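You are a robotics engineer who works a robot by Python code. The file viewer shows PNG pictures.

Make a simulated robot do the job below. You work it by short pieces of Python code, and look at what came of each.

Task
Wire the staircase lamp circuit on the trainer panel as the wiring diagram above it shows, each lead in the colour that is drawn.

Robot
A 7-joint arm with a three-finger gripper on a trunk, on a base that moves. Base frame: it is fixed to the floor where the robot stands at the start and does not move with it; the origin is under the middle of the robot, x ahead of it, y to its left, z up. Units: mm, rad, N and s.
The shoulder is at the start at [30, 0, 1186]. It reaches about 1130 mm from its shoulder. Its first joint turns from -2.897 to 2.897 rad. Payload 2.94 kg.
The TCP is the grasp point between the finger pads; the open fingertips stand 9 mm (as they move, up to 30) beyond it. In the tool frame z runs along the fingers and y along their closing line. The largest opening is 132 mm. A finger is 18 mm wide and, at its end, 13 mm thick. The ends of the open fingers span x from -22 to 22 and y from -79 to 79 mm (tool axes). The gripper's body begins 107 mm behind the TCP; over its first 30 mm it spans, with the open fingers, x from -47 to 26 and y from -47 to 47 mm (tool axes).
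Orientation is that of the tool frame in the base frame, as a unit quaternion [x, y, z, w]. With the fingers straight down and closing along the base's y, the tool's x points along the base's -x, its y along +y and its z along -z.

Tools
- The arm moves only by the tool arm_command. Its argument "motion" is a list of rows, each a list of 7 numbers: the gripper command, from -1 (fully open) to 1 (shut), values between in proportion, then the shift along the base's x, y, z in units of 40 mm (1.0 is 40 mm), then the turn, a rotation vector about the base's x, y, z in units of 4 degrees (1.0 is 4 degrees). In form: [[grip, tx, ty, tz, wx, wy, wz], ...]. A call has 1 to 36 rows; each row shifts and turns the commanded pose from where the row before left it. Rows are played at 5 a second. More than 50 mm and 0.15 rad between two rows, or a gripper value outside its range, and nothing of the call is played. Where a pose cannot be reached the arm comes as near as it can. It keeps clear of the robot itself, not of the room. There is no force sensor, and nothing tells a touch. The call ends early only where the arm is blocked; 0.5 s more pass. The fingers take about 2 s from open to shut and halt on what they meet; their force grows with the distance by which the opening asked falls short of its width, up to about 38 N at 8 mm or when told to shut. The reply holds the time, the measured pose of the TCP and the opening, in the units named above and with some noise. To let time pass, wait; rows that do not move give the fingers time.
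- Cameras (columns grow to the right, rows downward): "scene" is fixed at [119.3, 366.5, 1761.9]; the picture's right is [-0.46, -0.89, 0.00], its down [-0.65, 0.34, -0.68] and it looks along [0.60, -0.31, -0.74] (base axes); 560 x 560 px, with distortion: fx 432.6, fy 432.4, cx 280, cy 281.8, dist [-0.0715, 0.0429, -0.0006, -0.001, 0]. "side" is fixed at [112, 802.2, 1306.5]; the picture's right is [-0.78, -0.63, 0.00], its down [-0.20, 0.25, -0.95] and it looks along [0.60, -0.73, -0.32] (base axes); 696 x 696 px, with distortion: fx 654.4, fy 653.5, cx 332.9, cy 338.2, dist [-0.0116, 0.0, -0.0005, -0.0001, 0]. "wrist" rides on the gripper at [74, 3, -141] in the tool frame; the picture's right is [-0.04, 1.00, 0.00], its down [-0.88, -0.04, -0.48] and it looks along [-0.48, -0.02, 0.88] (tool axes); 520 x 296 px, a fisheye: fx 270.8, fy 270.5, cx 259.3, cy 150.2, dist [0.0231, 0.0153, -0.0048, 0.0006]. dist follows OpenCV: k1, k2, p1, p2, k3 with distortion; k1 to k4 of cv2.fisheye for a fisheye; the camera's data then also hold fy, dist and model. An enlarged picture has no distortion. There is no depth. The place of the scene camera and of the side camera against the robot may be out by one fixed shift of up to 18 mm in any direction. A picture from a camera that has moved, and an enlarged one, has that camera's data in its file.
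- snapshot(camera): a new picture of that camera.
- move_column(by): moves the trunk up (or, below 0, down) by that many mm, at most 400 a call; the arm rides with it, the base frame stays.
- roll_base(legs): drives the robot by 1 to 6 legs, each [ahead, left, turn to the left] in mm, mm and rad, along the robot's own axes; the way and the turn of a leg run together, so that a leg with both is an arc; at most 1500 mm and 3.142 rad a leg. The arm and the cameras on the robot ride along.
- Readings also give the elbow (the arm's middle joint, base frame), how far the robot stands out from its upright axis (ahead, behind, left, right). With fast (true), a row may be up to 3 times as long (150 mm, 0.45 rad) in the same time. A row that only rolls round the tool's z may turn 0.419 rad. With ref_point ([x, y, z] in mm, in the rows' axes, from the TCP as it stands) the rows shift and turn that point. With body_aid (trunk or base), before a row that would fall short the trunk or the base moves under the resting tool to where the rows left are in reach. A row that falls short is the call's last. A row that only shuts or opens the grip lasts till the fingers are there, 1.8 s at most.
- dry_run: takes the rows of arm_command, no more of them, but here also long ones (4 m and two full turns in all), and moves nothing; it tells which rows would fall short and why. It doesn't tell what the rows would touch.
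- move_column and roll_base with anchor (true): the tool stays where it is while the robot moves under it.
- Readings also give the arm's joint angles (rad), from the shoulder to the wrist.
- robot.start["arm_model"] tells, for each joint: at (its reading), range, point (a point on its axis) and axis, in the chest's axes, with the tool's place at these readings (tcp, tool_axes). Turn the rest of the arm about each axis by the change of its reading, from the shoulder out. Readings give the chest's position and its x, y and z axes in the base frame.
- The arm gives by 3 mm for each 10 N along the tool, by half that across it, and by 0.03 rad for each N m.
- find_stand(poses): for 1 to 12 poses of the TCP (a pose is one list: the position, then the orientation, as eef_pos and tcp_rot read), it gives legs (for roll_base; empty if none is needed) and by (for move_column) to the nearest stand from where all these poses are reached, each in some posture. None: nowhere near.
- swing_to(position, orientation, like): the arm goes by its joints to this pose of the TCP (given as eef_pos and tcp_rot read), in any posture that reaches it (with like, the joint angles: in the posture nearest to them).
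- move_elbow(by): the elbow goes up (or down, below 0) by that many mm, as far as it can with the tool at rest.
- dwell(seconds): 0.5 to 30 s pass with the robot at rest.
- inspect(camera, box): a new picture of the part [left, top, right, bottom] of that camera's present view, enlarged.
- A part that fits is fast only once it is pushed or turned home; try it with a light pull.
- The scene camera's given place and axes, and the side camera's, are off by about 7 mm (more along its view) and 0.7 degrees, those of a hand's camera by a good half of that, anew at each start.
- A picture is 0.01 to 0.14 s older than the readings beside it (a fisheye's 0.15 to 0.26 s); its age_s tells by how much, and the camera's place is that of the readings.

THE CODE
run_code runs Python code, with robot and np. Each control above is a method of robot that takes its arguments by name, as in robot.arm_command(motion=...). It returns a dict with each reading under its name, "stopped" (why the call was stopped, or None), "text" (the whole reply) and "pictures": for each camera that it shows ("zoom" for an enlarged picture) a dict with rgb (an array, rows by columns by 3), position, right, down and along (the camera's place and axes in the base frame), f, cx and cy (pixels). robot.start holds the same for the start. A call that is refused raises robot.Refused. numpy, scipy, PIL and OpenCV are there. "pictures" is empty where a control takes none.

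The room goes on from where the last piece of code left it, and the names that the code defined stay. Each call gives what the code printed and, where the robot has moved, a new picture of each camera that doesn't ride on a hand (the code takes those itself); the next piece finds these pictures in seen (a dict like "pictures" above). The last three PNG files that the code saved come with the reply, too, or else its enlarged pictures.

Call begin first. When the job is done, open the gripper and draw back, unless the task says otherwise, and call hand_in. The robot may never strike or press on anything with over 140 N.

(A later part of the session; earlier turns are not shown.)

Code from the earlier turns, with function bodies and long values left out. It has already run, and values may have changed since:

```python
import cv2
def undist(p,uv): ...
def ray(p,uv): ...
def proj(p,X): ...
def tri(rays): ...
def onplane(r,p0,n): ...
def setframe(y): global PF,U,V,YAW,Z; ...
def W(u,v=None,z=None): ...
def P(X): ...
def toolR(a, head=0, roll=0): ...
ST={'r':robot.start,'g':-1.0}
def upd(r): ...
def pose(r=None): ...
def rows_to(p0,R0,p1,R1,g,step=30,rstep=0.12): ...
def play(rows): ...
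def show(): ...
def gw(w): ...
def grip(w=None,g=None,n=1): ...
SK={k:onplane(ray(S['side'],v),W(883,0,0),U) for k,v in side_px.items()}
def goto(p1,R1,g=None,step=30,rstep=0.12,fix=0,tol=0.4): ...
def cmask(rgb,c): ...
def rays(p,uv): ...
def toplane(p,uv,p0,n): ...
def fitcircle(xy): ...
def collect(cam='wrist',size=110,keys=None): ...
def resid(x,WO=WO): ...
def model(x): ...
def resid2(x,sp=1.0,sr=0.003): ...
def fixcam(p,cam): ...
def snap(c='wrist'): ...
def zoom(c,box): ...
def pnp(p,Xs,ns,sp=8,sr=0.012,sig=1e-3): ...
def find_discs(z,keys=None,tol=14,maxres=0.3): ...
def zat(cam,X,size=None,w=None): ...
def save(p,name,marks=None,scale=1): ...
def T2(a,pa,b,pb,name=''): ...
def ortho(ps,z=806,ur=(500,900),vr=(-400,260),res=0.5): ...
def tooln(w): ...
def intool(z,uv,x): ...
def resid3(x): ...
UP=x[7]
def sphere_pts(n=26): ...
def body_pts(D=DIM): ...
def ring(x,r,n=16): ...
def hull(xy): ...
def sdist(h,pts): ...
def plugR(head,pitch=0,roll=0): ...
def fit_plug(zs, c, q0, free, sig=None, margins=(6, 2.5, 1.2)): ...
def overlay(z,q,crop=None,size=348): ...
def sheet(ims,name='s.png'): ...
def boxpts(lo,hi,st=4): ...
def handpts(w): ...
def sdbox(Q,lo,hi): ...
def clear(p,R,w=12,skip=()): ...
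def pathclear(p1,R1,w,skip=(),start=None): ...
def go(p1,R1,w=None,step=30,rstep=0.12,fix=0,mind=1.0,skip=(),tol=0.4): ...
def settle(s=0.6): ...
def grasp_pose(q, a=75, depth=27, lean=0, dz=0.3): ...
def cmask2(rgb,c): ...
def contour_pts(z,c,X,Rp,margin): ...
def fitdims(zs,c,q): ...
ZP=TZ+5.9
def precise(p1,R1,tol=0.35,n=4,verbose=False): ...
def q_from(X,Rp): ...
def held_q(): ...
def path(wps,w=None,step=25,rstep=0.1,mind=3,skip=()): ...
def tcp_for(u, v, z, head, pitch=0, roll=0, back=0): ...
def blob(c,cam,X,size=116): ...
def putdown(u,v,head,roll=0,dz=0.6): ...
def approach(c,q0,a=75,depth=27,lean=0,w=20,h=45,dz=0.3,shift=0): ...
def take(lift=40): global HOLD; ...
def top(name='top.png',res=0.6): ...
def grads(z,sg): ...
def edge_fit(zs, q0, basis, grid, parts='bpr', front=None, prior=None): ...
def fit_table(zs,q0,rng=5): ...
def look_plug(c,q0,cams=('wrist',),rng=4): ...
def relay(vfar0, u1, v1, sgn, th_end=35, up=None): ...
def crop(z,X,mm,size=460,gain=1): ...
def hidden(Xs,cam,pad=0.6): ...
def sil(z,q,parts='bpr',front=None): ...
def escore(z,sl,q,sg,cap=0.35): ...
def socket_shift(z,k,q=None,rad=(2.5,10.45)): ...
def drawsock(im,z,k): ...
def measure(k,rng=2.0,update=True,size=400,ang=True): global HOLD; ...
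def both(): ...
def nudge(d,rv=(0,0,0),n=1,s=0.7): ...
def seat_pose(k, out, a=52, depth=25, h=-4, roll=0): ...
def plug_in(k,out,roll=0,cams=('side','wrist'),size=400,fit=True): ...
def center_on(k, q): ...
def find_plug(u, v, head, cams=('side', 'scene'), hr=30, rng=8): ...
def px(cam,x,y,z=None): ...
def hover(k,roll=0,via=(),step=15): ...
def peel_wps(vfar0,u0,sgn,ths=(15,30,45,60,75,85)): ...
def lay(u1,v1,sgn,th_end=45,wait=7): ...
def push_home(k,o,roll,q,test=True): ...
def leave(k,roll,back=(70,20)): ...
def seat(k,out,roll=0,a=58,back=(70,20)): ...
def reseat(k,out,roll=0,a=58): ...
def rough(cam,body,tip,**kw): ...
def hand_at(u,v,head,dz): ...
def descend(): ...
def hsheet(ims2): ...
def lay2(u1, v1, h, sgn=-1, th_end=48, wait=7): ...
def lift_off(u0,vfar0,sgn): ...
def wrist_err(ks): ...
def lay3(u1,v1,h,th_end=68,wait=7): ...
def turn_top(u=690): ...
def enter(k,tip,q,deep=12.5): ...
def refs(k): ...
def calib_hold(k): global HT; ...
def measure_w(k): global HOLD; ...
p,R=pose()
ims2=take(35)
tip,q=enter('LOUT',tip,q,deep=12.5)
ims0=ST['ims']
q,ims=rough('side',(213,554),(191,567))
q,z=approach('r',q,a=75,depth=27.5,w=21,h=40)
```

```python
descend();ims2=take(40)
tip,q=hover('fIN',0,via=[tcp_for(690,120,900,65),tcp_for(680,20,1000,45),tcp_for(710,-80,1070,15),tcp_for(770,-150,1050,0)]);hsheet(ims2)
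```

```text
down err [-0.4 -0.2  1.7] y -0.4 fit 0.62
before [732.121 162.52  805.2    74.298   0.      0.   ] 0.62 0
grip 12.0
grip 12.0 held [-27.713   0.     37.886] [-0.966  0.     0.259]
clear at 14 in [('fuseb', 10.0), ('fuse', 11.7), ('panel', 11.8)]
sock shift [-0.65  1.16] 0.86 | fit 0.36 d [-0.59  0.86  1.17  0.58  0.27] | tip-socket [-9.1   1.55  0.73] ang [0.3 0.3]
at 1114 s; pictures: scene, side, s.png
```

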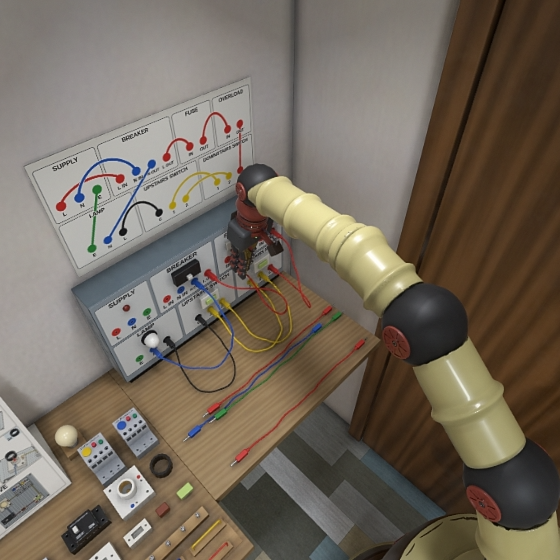

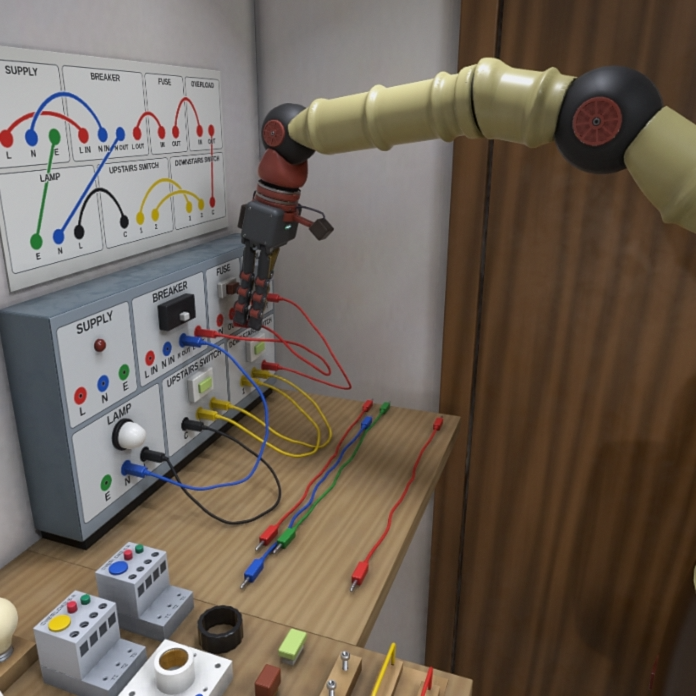

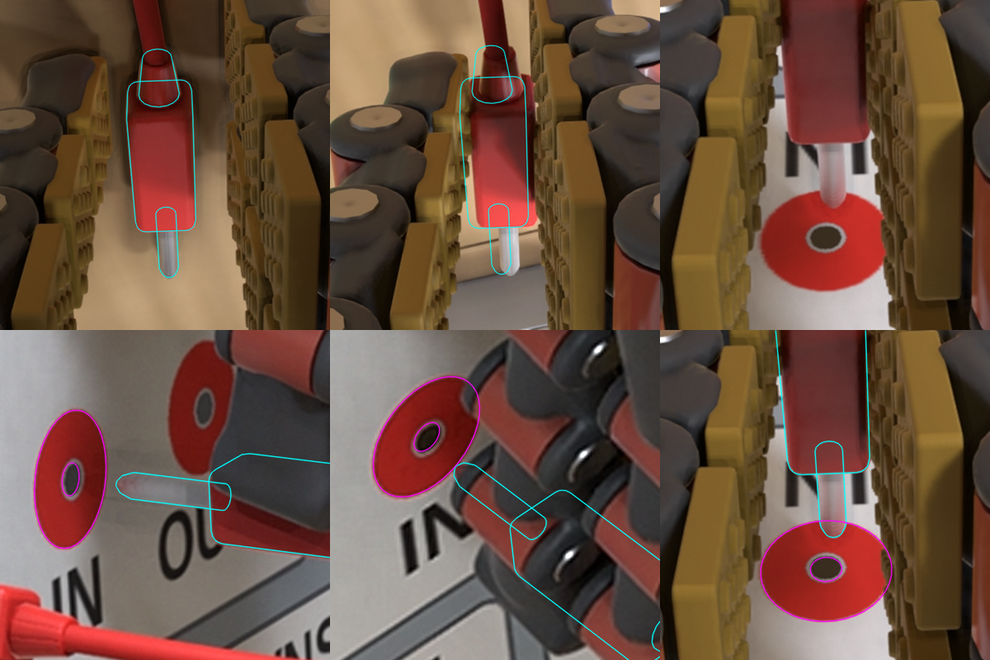

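```python
tip,q=enter('fIN',tip,q,deep=12.5)
seat('fIN',18-tip[0],roll=0)
go(W(680,-250,1120),toolR(68,-10));go(W(560,-320,1100),toolR(70,-20));settle();top()
```

```text
sock shift [1.09 0.93] 0.86 | fit 0.41 d [-0.44 -0.8   0.31  0.    0.  ] | tip-socket [-2.17 -0.16  0.24] ang [0.3 0.3]
clear [('fuseb', 10.6), ('panel', 12.1), ('fuse', 12.5)]
cmd 7.2 read [ 8.068 -0.39   0.7  ]
cmd 14.7 read [14.807 -0.668  0.2  ]
sock shift [-0.77 -1.03] 0.89 | fit 0.32 d [-0.63  0.92 -0.37  0.    0.  ] | tip-socket [11.84  0.12 -0.24] ang [0.3 0. ]
seat clear [('panel', 6.3), ('fuseb', 14.2), ('fuse', 17.3)]
fIN proud by 6.03 ang [-0.1  0.2 -0.3] fit 0.49
y 0.1 grip 12.0 push (commanded, read) [(5.7, 2.9), (8.2, 6.3), (10.7, 6.8), (3.5, 6.6), (11.2, 7.0), (5.7, 6.9)]
fIN proud by 0.71 ang [-1.1 -0.3 -1. ] fit 0.7
at 1146 s; pictures: scene, side, s.png, top.png
```

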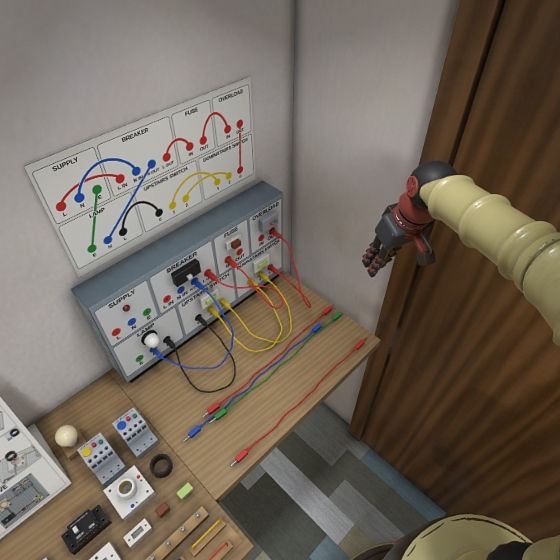

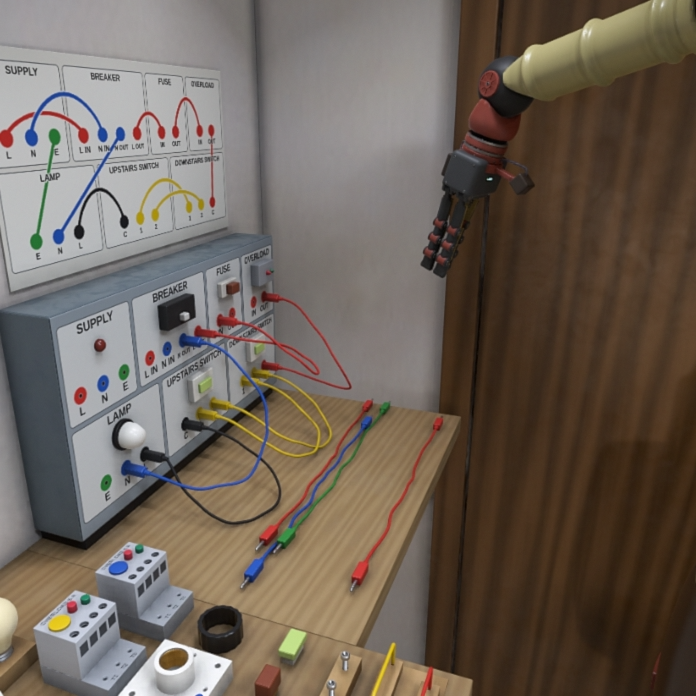

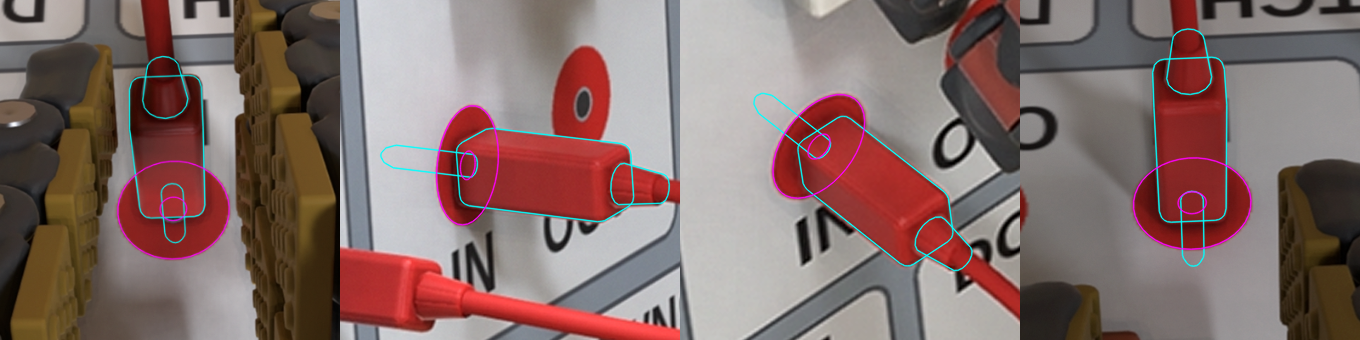

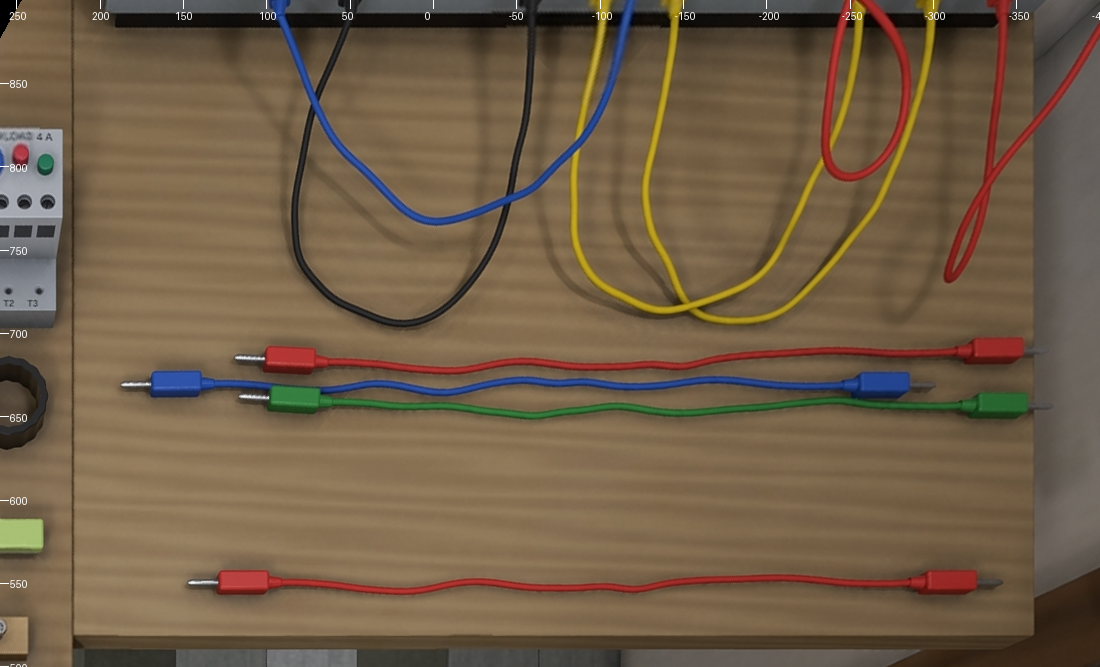

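```python
go(W(630,-310,1060),toolR(75,-90));go(W(652,-318,950),toolR(75,-90))
q,z=approach('g',[657,-353,ZP,-90,0,0],a=75,depth=27.5,w=19,h=40)
descend();ims2=take(35)
path(peel_wps(62,648,-1),step=20)
lift_off(645,45,-1);path([tcp_for(635,30,ZP+490,-90,pitch=20,roll=40,back=38)],step=7)
path([tcp_for(640,-10,ZP+490,-30,pitch=30,roll=18,back=38),tcp_for(635,-40,ZP+490,30,pitch=30,roll=-18,back=38),tcp_for(610,-60,ZP+490,85,pitch=20,roll=-38,back=38)],step=8,rstep=0.07)
settle(1);sheet(ims2)
k='lampE';print([(ro,[clear(*tcp_for(UP-d,*P(SK[k])[1:],0,roll=ro))[0] for d in (5.5,)]) for ro in (-10,-5,0,5,10)])
```

```text
seen [ 655.758 -353.078  805.2    -90.787    0.       0.   ] 0.64 0
seen [ 656.341 -352.542  805.2    -90.793    0.       0.   ] 0.63 0
down err [-0.7  0.3  0.5] y 1.1 fit 0.59
before [ 656.718 -350.933  805.2    -90.826    0.       0.   ] 0.59 0
grip 12.2
grip 12.2 held [-25.849   0.     35.058] [-0.966  0.     0.258]
[(-10, [('panel', 10.8)]), (-5, [('lamp', 8.6)]), (0, [('lamp', 6.2)]), (5, [('lamp', 4.5)]), (10, [('lamp', 3.3)])]
at 1187 s; pictures: scene, side, s.png
```

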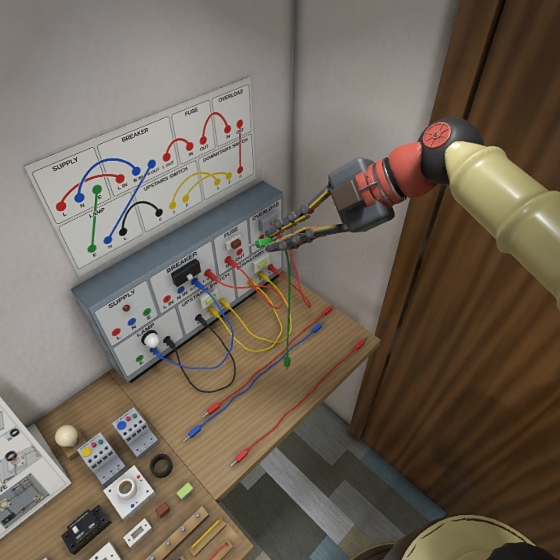

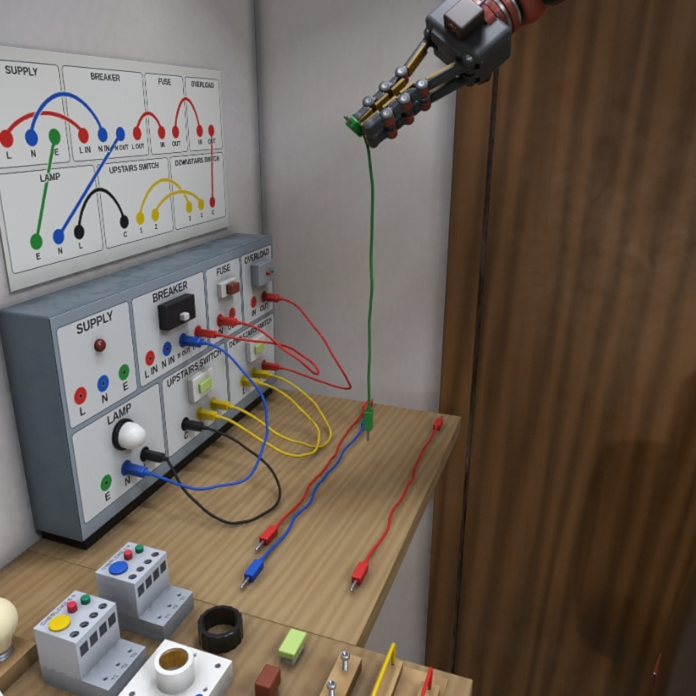

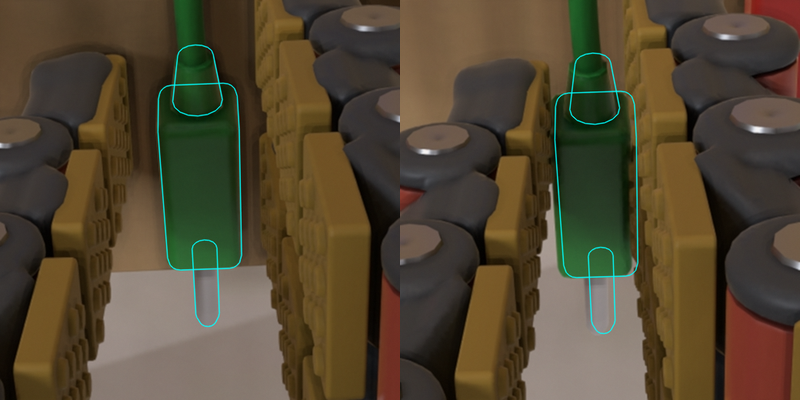

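```python
lay2(625,-45,252,sgn=1,th_end=56)
tip,q=hover('lampE',0,via=[tcp_for(715,150,1020,45,pitch=5,back=38),tcp_for(750,150,930,10,back=38)]);both()
```

```text
clear at 14 in [('lamp', 5.1), ('panel', 9.3), ('suplamp', 12.3)]
sock shift [-1.   -0.42] 0.86 | fit 0.31 d [ 2.91  0.87 -1.04 -0.6   1.02] | tip-socket [-7.12 -0.15  0.33] ang [-0.6  0.7]
at 1212 s; pictures: scene, side, s.png
```

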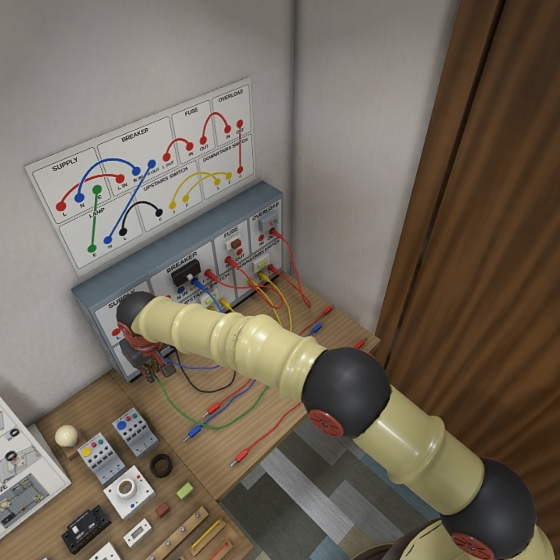

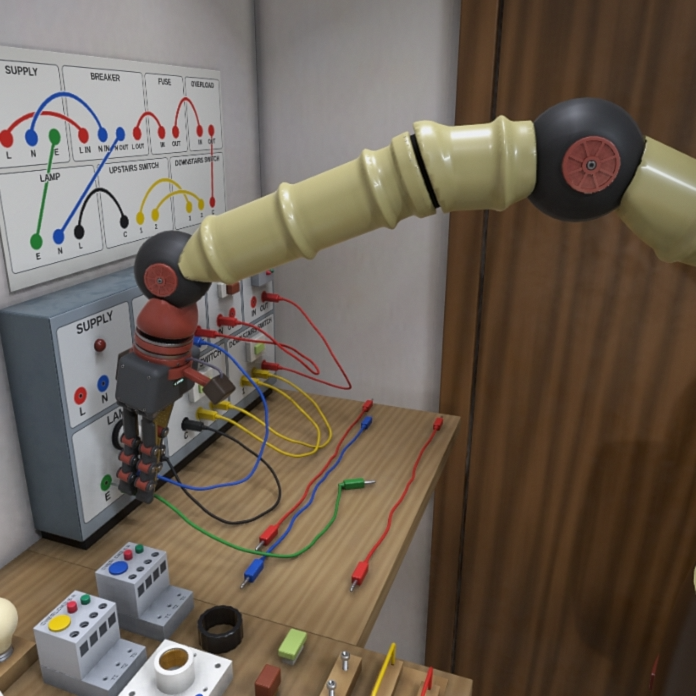

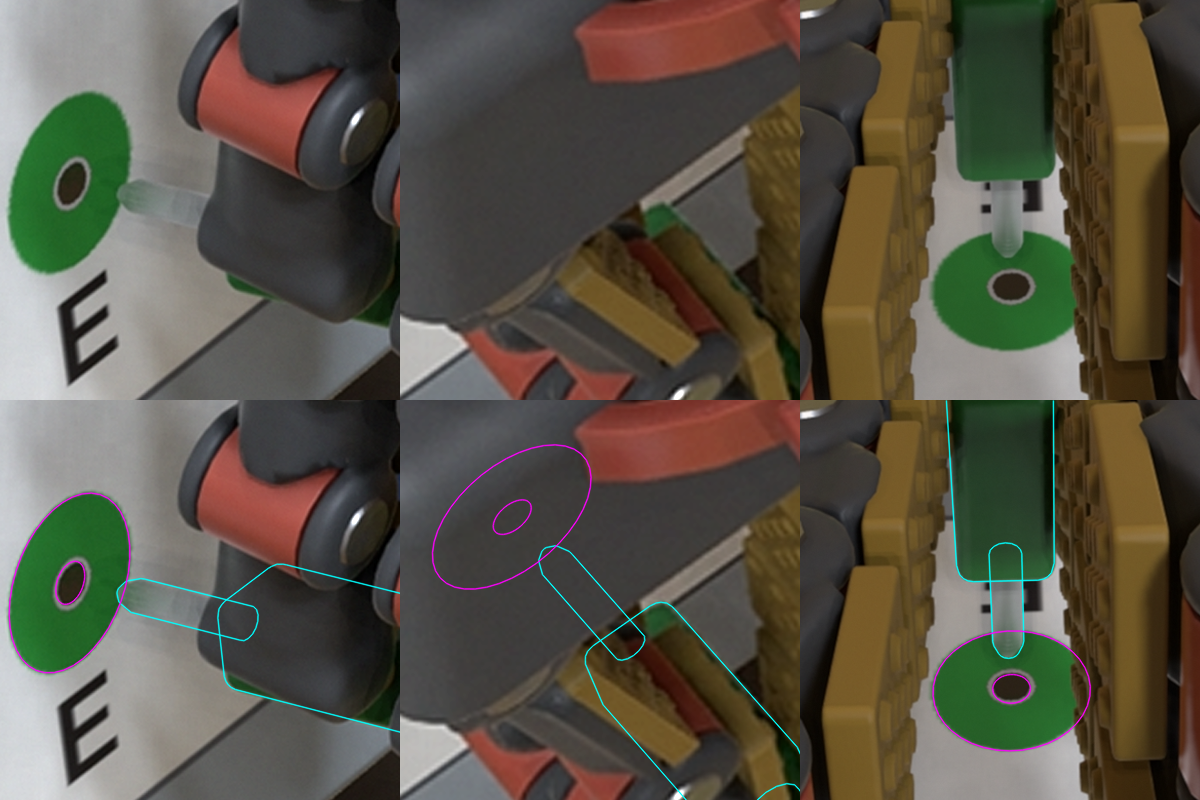

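```python
tip,q=enter('lampE',tip,q,deep=12.5)
seat('lampE',18-tip[0],roll=0);ims0=ST['ims']
go(W(700,100,1080),toolR(68,-20))
q,ims=rough('side',(353,484),(375,482),cams=('side',),rng=14)
print(clear(*grasp_pose(q),21,skip=('table',)))
go(W(630,0,1060),toolR(75,-85));go(W(625,-40,1040),toolR(75,q[3]));go(W(622,-50,930),toolR(75,q[3]))
q,z=approach('g',q,a=75,depth=26.5,w=21,h=40)
sheet([ims0[0],ims0[2],cv2.resize(ims[0],(340,340)),overlay(zat('wrist',W(q[:3])-25*plugR(q[3])[:,0],110),q,None,340)]);show()
```

```text
sock shift [ 0.51 -0.14] 0.84 | fit 0.37 d [ 0.22 -1.21  1.01  0.    0.  ] | tip-socket [-2.1  -0.17 -0.46] ang [-0.6  0.7]
clear [('lamp', 7.8), ('plug_lampN', 13.5), ('suplamp', 13.6)]
cmd 7.1 read [7.082 0.137 1.5  ]
cmd 14.6 read [14.865 -0.162  1.2  ]
sock shift [-0.13 -0.2 ] 0.92 | fit 0.16 d [-5.18  1.12  3.22  0.    0.  ] | tip-socket [7.53 0.8  3.86] ang [-0.6  0.6]
seat clear [('plug_lampN', 5.9), ('panel', 6.3), ('lamp', 11.3)]
lampE proud by 7.53 ang [-1.2  2.6 -3.9] fit 0.34
y -1.2 grip 11.9 push (commanded, read) [(7.0, 5.5), (9.5, 6.5), (12.0, 6.6), (4.8, 6.3), (12.5, 6.7), (7.0, 6.4)]
lampE proud by 0.41 ang [-1.   1.1 -0.5] fit 0.59
found [ 609.3  -76.6  805.2 -148.6    0.     0. ] 0.72
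[('plug_NOUT', 81.0), ('plug_upC', 98.2), ('plug_LOUT', 104.4)]
seen [ 610.379  -78.014  805.2   -148.171    0.       0.   ] 0.64 0
seen [ 609.484  -77.469  805.2   -148.05     0.       0.   ] 0.64 0
t 1255.1 tcp(uvz) [639.235 -61.686 847.2  ] zaxis [-0.221 -0.135 -0.966] grip 20.8 q [-0.286, 0.412, 0.534, 1.204, -0.15, 1.21, 2.632] elbow [313.5, 83.3, 1300.6] trunk [-65.0, 475.0]
at 1255 s; pictures: scene, side, s.png
```

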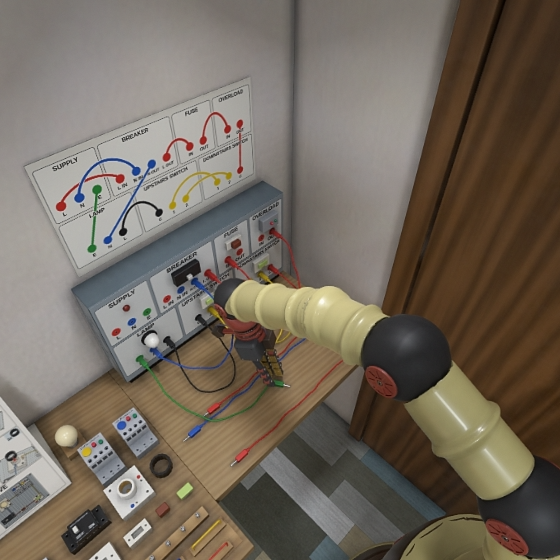

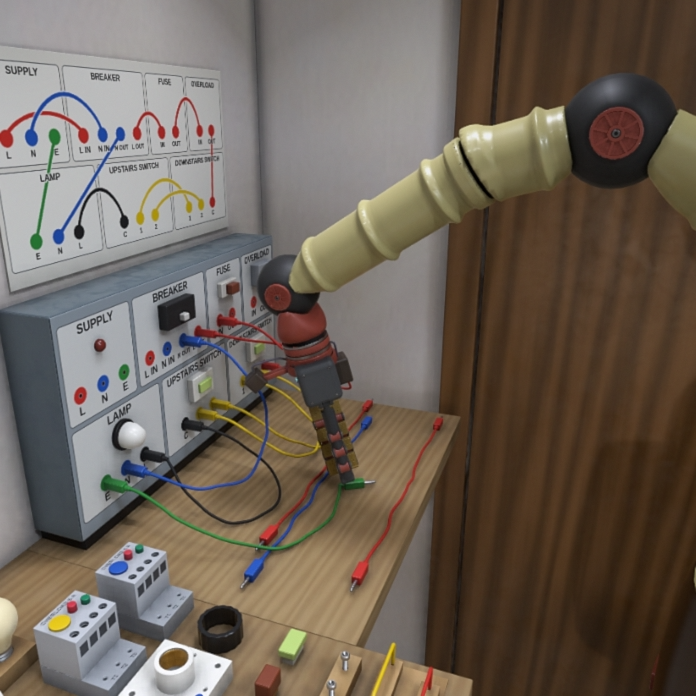

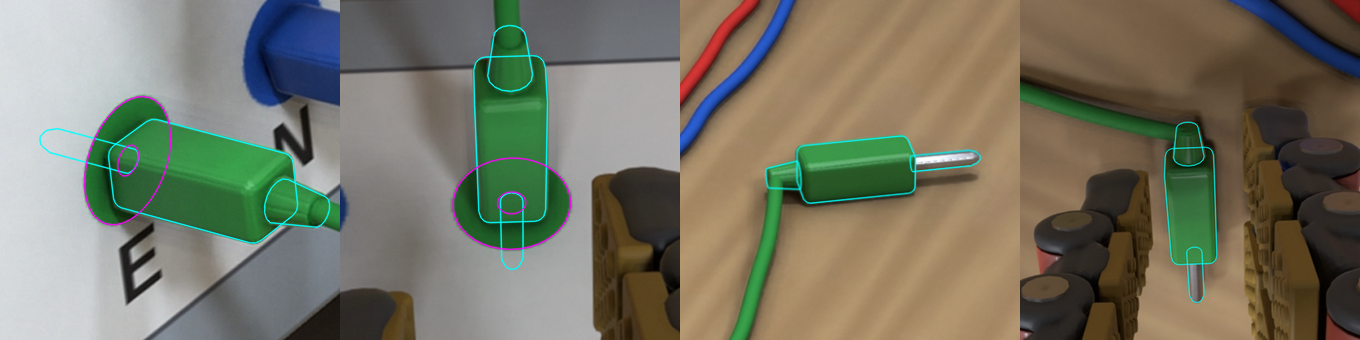

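```python
ST['ap']=ST['ap'][:3]+(24.5,)+ST['ap'][4:]
descend();ims2=take(40)
k='supE';print([(ro,[clear(*tcp_for(UP-d,*P(SK[k])[1:],0,roll=ro))[0] for d in (5.5,)]) for ro in (-10,-5,0,5,10)])
tip,q=hover(k,5,via=[tcp_for(620,-20,900,-110,back=38),tcp_for(640,30,990,-65,back=38),tcp_for(710,80,1035,-20,back=38),tcp_for(760,91,1025,0,back=38)]);hsheet(ims2)
```

```text
down err [-0.3  0.9  1.6] y 1.9 fit 0.63
before [ 610.343  -77.379  805.2   -148.125    0.       0.   ] 0.64 0
grip 11.9
grip 11.9 held [-24.2     0.     35.668] [-0.966  0.     0.259]
[(-10, [('suplamp', 4.9)]), (-5, [('suplamp', 4.5)]), (0, [('suplamp', 5.7)]), (5, [('suplamp', 8.4)]), (10, [('panel', 9.4)])]
clear at 14 in [('panel', 7.9), ('suplamp', 8.0), ('brk', 50.8)]
sock shift [ 0.17 -0.78] 0.87 | fit 0.37 d [ 0.4  -0.96 -0.15 -0.77  0.57] | tip-socket [-7.77  0.17  0.04] ang [-0.9  0.7]
at 1272 s; pictures: scene, side, s.png
```

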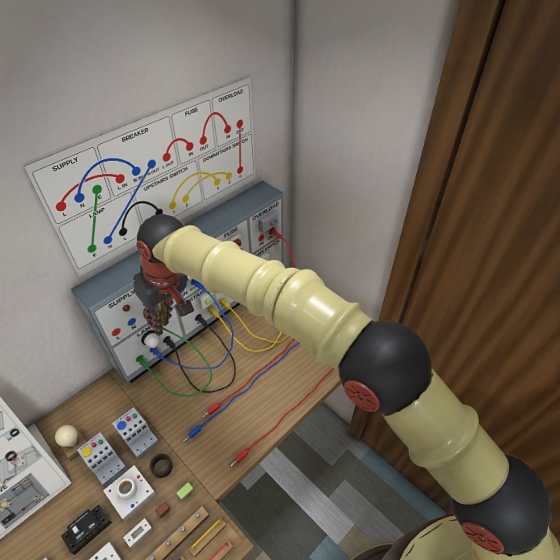

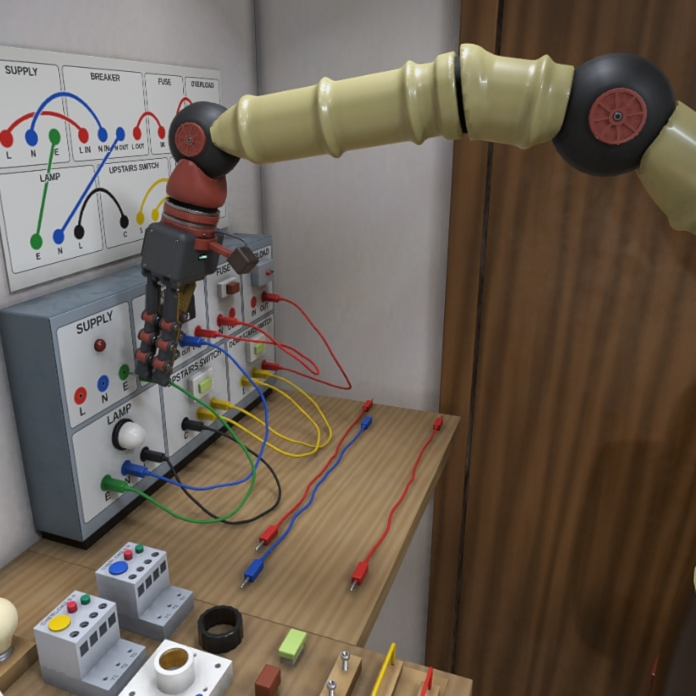

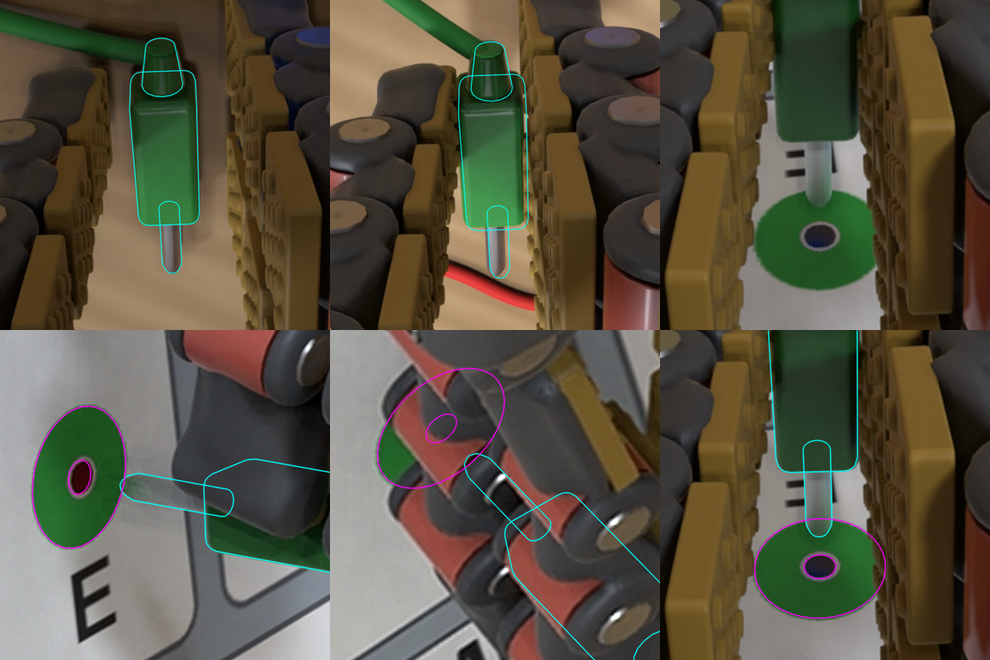

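```python
tip,q=enter('supE',tip,q,deep=12.5)
seat('supE',18-tip[0],roll=5);ims0=ST['ims']
go(W(660,110,1100),toolR(70,40));go(W(655,135,1020),toolR(75,90));go(W(665,135,930),toolR(75,90))
q,z=approach('b',[669,168,ZP,90,0,0],a=75,depth=27.5,w=20,h=40)
descend();ims2=take(30)
path(peel_wps(-249,645,1),step=20)
path([tcp_for(648,-239,ZP+400,90,pitch=20,roll=-38,back=38),tcp_for(645,-225,ZP+452,90,pitch=20,roll=-40,back=38),tcp_for(625,-190,ZP+480,90,pitch=20,roll=-38,back=38)],step=7);settle(1)
for k in ('supN','NIN'): print(k,[(ro,[clear(*tcp_for(UP-d,*P(SK[k])[1:],0,roll=ro))[0] for d in (5.5,)]) for ro in (-20,-10,0,5,10)])
sheet([ims0[0],ims0[2]]+[cv2.resize(i,(340,340)) for i in ims2])
```

```text
sock shift [-0.35 -0.97] 0.85 | fit 0.43 d [-1.23  0.31 -0.13  0.    0.  ] | tip-socket [-3.72  0.88  0.21] ang [-0.9  0.7]
sock shift [1.47 0.68] 0.84 | fit 0.44 d [ 1.06  1.25 -0.17  0.    0.  ] | tip-socket [-2.44 -0.15 -0.16] ang [-0.9  0.7]
clear [('suplamp', 9.1), ('panel', 9.6), ('brk', 50.1)]
cmd 7.4 read [ 6.695  0.892 -0.8  ]
cmd 14.9 read [13.587  1.09   0.2  ]
sock shift [-0.33 -0.13] 0.81 | fit 0.31 d [ 0.11 -0.38  0.57  0.    0.  ] | tip-socket [11.2   0.58  0.51] ang [-0.9  0.6]
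seat clear [('panel', 6.3), ('suplamp', 9.4), ('brk', 49.7)]
supE proud by 6.07 ang [ 0.5  1.5 -0.4] fit 0.38
y -0.9 grip 12.1 push (commanded, read) [(6.3, 5.8), (8.8, 8.4), (11.3, 8.5), (4.1, 8.2), (11.8, 8.5), (6.3, 8.3)]
supE proud by 0.27 ang [-0.6 -0.   3.2] fit 0.69
seen [668.461 169.761 805.2    90.647   0.      0.   ] 0.64 0
seen [668.216 169.373 805.2    90.641   0.      0.   ] 0.64 0
down err [-0.5 -0.3  0.3] y -0.7 fit 0.61
before [668.422 169.1   805.2    90.72    0.      0.   ] 0.61 0
grip 12.1
grip 12.1 held [-26.703   0.     35.762] [-0.966  0.     0.26 ]
supN [(-20, [('panel', 11.8)]), (-10, [('suplamp', 7.7)]), (0, [('suplamp', 6.2)]), (5, [('suplamp', 6.0)]), (10, [('suplamp', 5.6)])]
NIN [(-20, [('brk', 3.1)]), (-10, [('brk', 2.1)]), (0, [('brk', 1.4)]), (5, [('brk', 1.3)]), (10, [('brk', 0.6)])]
at 1333 s; pictures: scene, side, s.png
```

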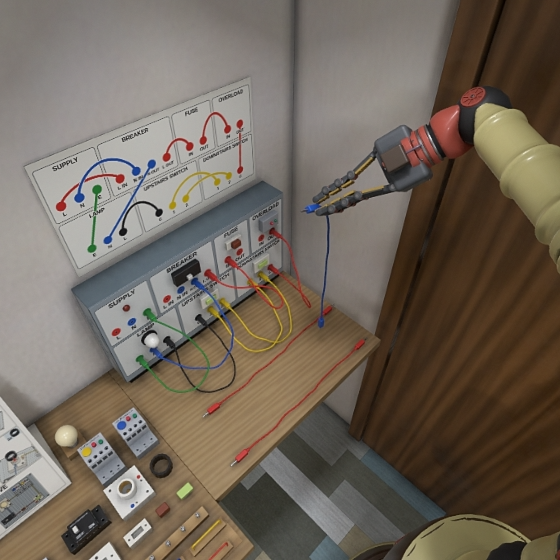

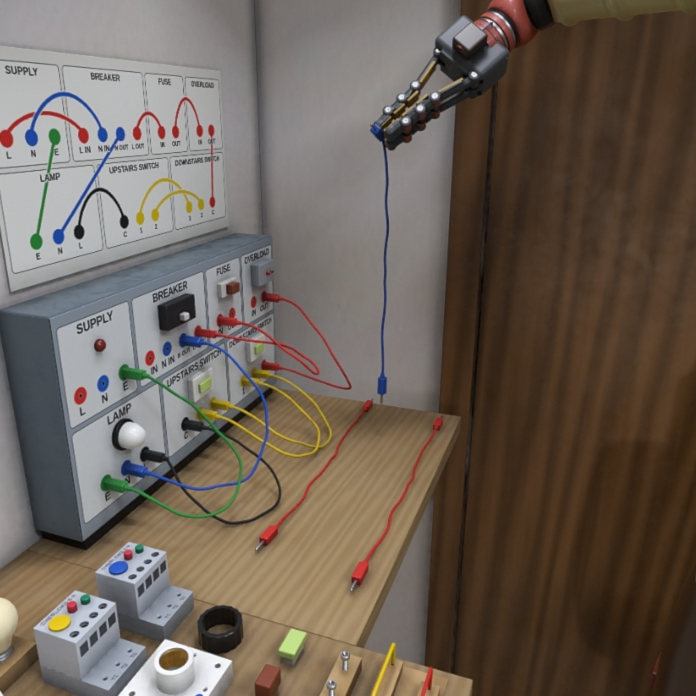

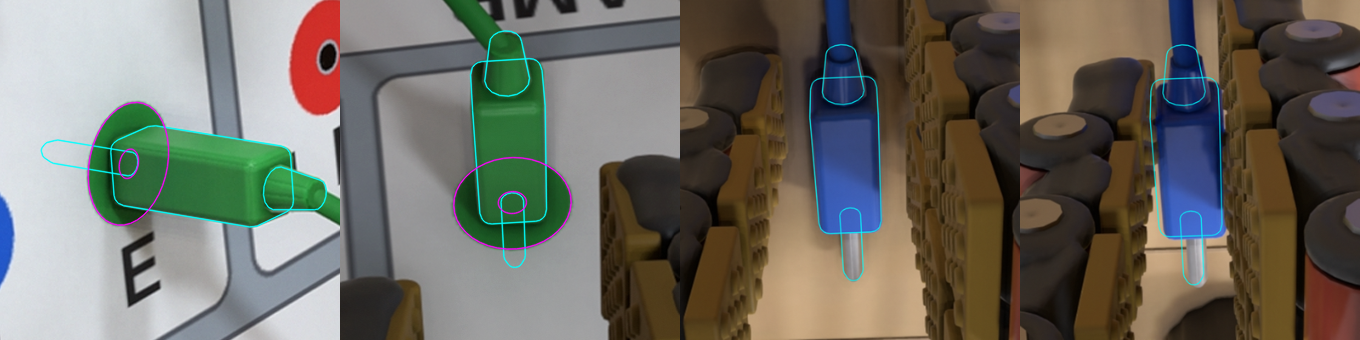

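```python
lay2(638,5,262,sgn=1,th_end=66)
tip,q=hover('supN',0,via=[tcp_for(700,140,1090,45,pitch=8,back=38),tcp_for(750,135,1035,10,back=38)]);both()
```

```text
clear at 14 in [('suplamp', 4.7), ('panel', 10.3), ('plug_supE', 13.5)]
sock shift [ 1.13 -1.21] 0.88 | fit 0.39 d [ 1.37  0.47 -1.54  0.23  0.34] | tip-socket [-6.42  0.75 -0.16] ang [0.5 0.2]
at 1363 s; pictures: scene, side, s.png
```

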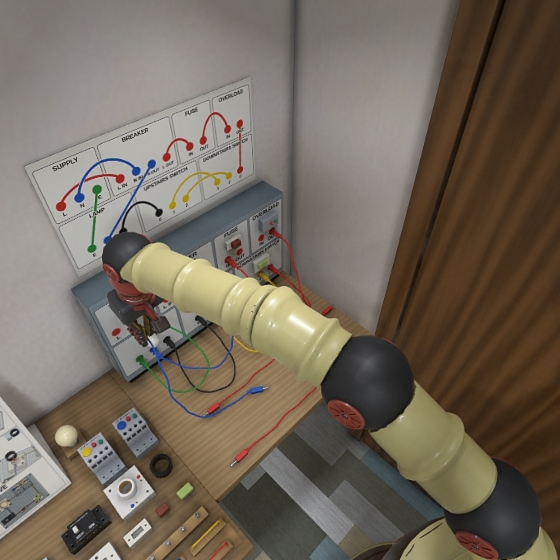

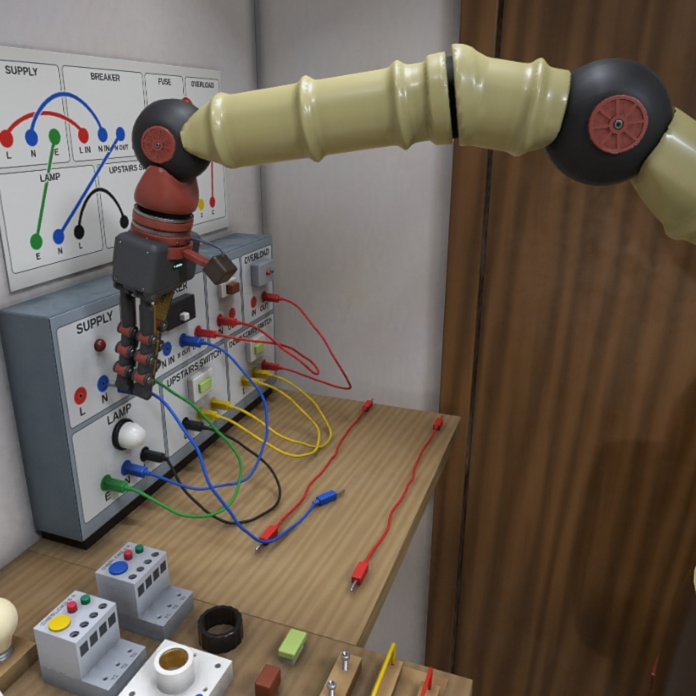

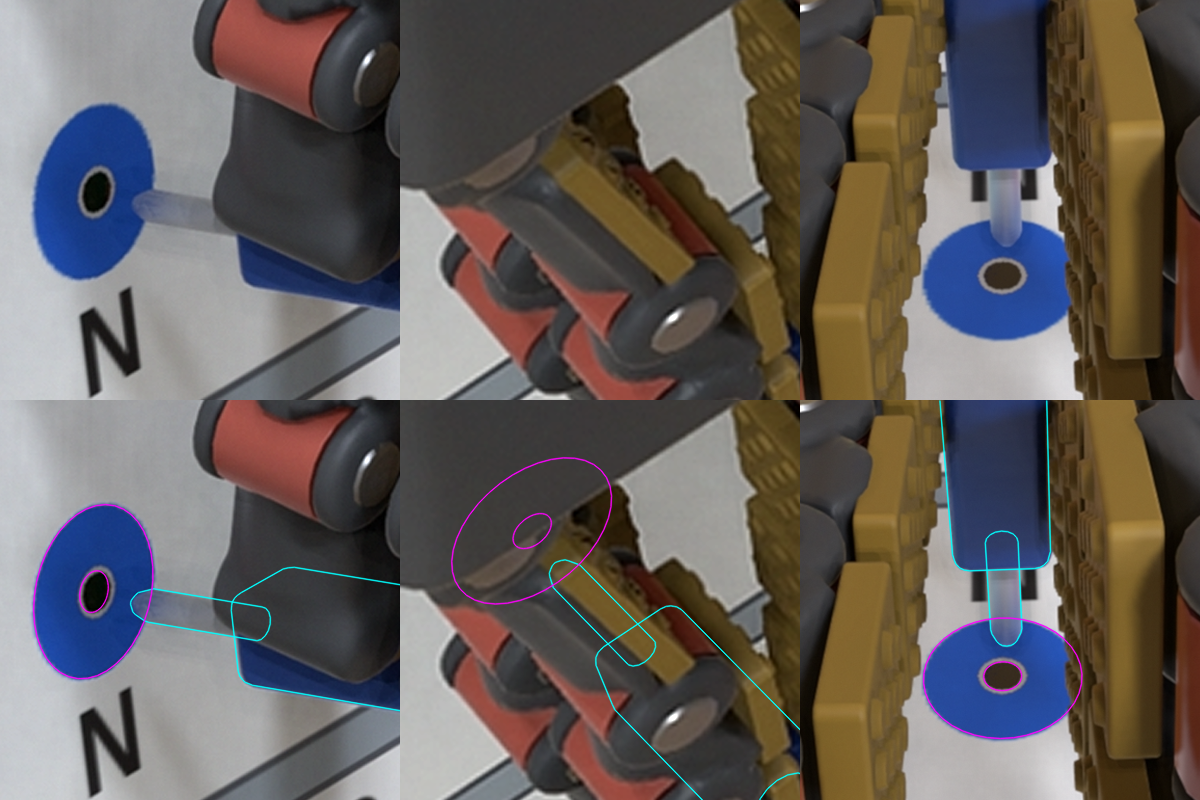

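```python
tip,q=enter('supN',tip,q,deep=12.5)
seat('supN',18-tip[0],roll=0);ims0=ST['ims']
go(W(690,100,1120),toolR(68,-20))
q,ims=rough('side',(326,498),(343,491),cams=('side',),rng=14)
print(clear(*grasp_pose(q),21,skip=('table',)))
go(W(630,10,1090),toolR(75,-85));go(W(630,0,1040),toolR(75,q[3]));go(W(635,0,930),toolR(75,q[3]))
q,z=approach('b',q,a=75,depth=27.5,w=21,h=40)
sheet([ims0[0],ims0[2],cv2.resize(ims[0],(340,340)),overlay(zat('wrist',W(q[:3])-25*plugR(q[3])[:,0],110),q,None,340)])
```

```text
sock shift [-0.24 -2.  ] 0.88 | fit 0.41 d [ 0.12 -0.67  0.55  0.    0.  ] | tip-socket [-3.24  1.4   0.39] ang [0.5 0.2]
sock shift [ 0.47 -0.45] 0.84 | fit 0.4 d [-1.03  0.89  0.19  0.    0.  ] | tip-socket [-2.92 -0.04  0.08] ang [0.5 0.2]
clear [('suplamp', 6.2), ('panel', 12.2), ('plug_supE', 12.9)]
cmd 7.9 read [ 6.855  0.735 -0.5  ]
cmd 15.4 read [13.965  1.284 -0.2  ]
sock shift [-1.61 -1.53] 0.77 | fit 0.22 d [ 0.13 -0.53  0.72  0.    0.  ] | tip-socket [11.12  0.73  0.5 ] ang [0.5 0.1]
seat clear [('plug_supE', 5.8), ('panel', 6.3), ('suplamp', 10.2)]
supN proud by 6.03 ang [0.  1.1 0.2] fit 0.34
y 0.7 grip 12.0 push (commanded, read) [(6.4, 2.8), (8.9, 6.5), (11.4, 7.0), (4.2, 6.4), (11.9, 5.6), (6.4, 5.4)]
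supN proud by 0.36 ang [-1.1  0.4 -1.2] fit 0.63
found [ 638.2  -32.8  805.2 -121.     0.     0. ] 0.72
[('plug_supE', 95.8), ('plug_supN', 97.3), ('lamp', 107.8)]
seen [ 639.27   -32.376  805.2   -120.886    0.       0.   ] 0.68 0
seen [ 639.387  -33.61   805.2   -120.827    0.       0.   ] 0.68 0
at 1404 s; pictures: scene, side, s.png
```

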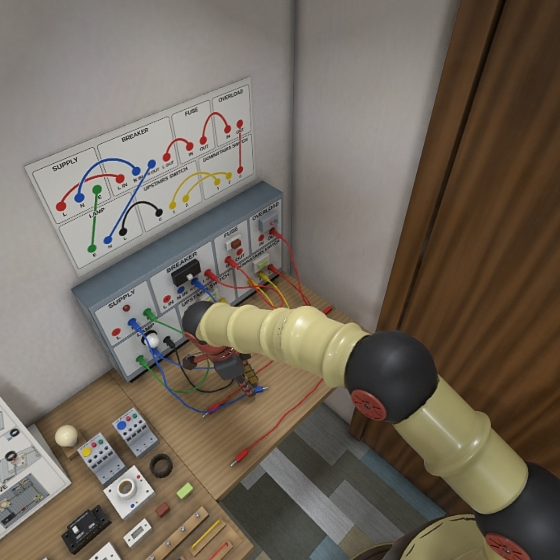

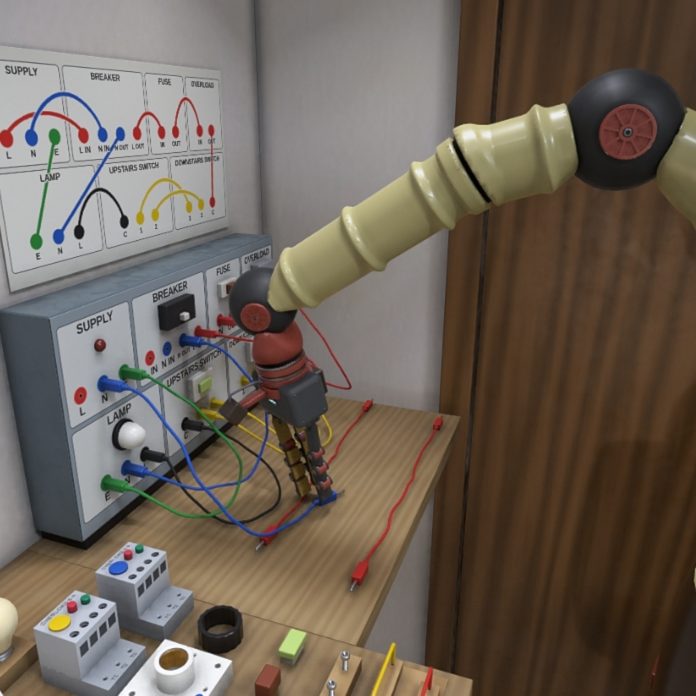

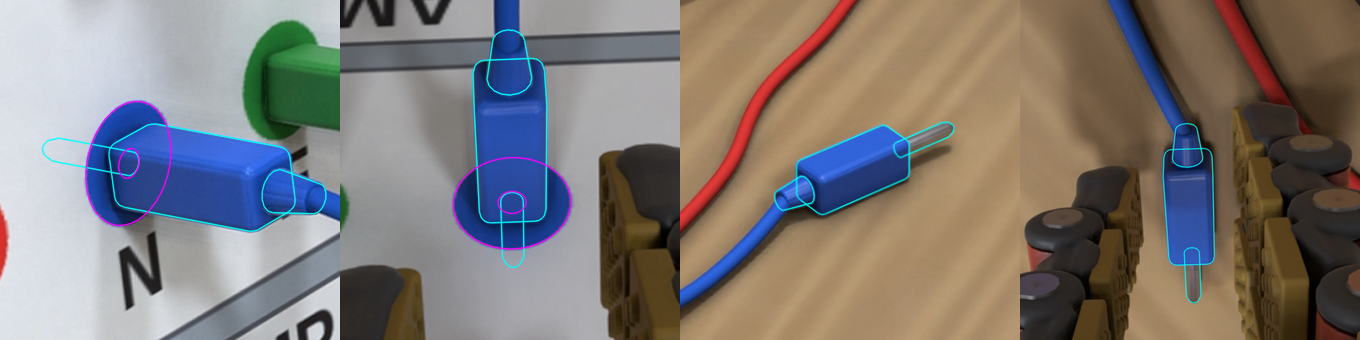

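```python
q,z=approach('b',q,a=88,depth=17,w=19,h=30,dz=4.0)
descend();ims2=take(6)
qh=held_q();print(qh)
path([tcp_for(622,-30,ZP+4,-112)],step=5,skip=('table',));settle(0.5)
qh=held_q();nudge([0,0,ZP+0.8-qh[2]],n=2);grip(21,n=2);settle(0.5);p,R=pose();go(p+Z*35,R,step=8,skip=('table',));settle()
q,ims=find_plug(628,-16,-112,cams=('wrist',),hr=20,rng=6)
q,z=approach('b',q,a=75,depth=28,w=20,h=30)
sheet(ims2+[overlay(zat('wrist',W(q[:3])-25*plugR(q[3])[:,0],110),q,None,400)])
```

```text
seen [ 637.796  -32.739  805.2   -120.915    0.       0.   ] 0.62 0
seen [ 638.159  -32.443  805.2   -120.954    0.       0.   ] 0.64 0
down err [ 1.   0.2 -0.1] y -0.0 fit 0.59
before [ 638.689  -32.924  805.2   -121.102    0.       0.   ] 0.59 0
grip 12.0
grip 12.0 held [-17.405   0.     28.516] [-0.999  0.     0.034]
[ 639.347  -32.925  810.599 -120.914   -0.      -0.101]
found [ 621.   -30.9  805.2 -112.6    0.     0. ] 0.62
seen [ 621.81   -30.966  805.2   -112.581    0.       0.   ] 0.64 0
seen [ 621.439  -30.64   805.2   -112.582    0.       0.   ] 0.65 0
at 1426 s; pictures: scene, side, s.png
```

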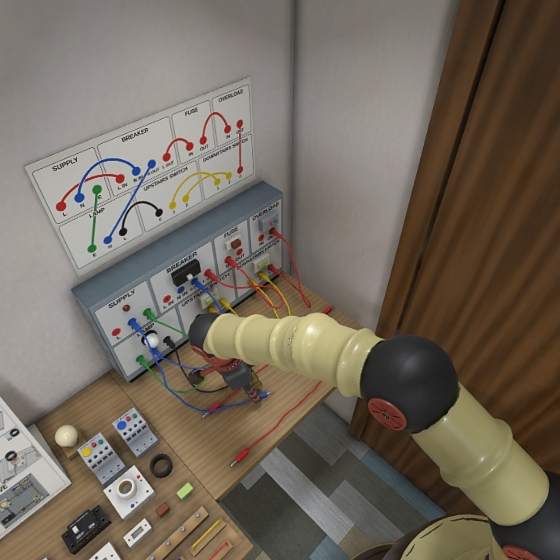

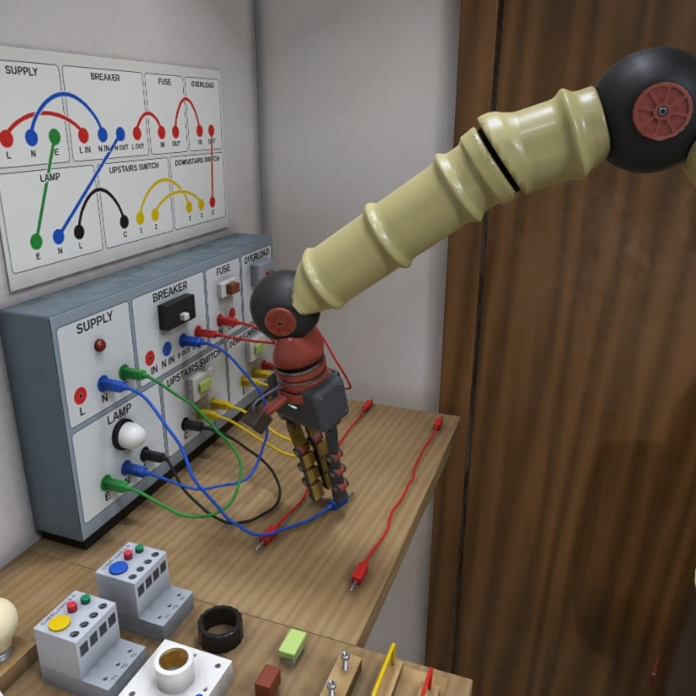

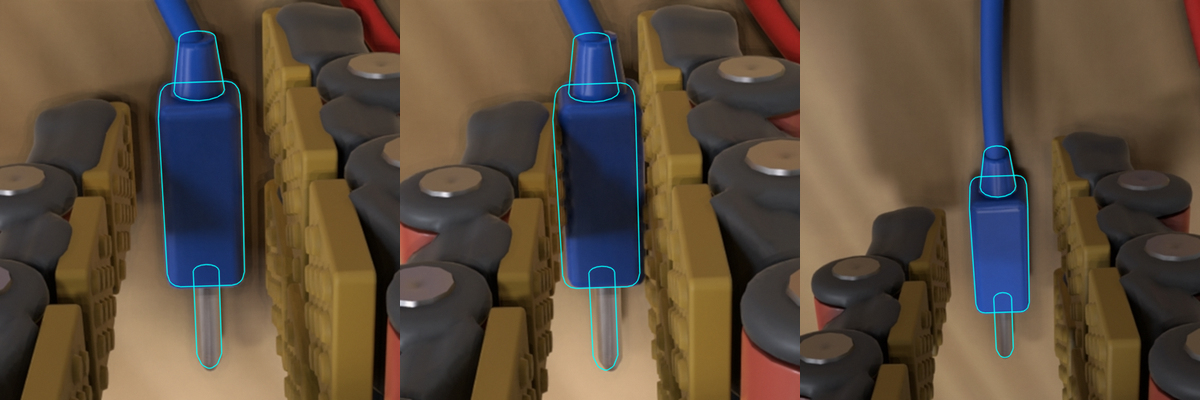

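```python
descend();ims2=take(40)
k='NIN';print([(ro,[clear(*tcp_for(UP-d,*P(SK[k])[1:],0,roll=ro))[0] for d in (5.5,7)]) for ro in (-20,-15,-10,0)])
tip,q=hover(k,-12,via=[tcp_for(630,10,920,-90,back=38),tcp_for(660,5,1010,-50,back=38),tcp_for(730,0,1040,-15,roll=-8,back=38)]);hsheet(ims2)
```

```text
down err [0.4 1.4 1.9] y -0.2 fit 0.64
before [ 620.966  -30.157  805.2   -112.677    0.       0.   ] 0.64 0
grip 11.9
grip 11.9 held [-27.459   0.     38.26 ] [-0.966  0.     0.26 ]
[(-20, [('brk', 3.8), ('brk', 5.0)]), (-15, [('brk', 2.8), ('brk', 4.3)]), (-10, [('brk', 2.7), ('brk', 4.2)]), (0, [('brk', 2.2), ('brk', 3.6)])]
clear at 14 in [('brk', 1.2), ('toggle', 7.5), ('panel', 11.7)]
sock shift [-0.23 -1.19] 0.86 | fit 0.35 d [1.   1.07 1.55 1.02 1.01] | tip-socket [-9.    2.02  1.91] ang [0.9 0.8]
at 1440 s; pictures: scene, side, s.png
```

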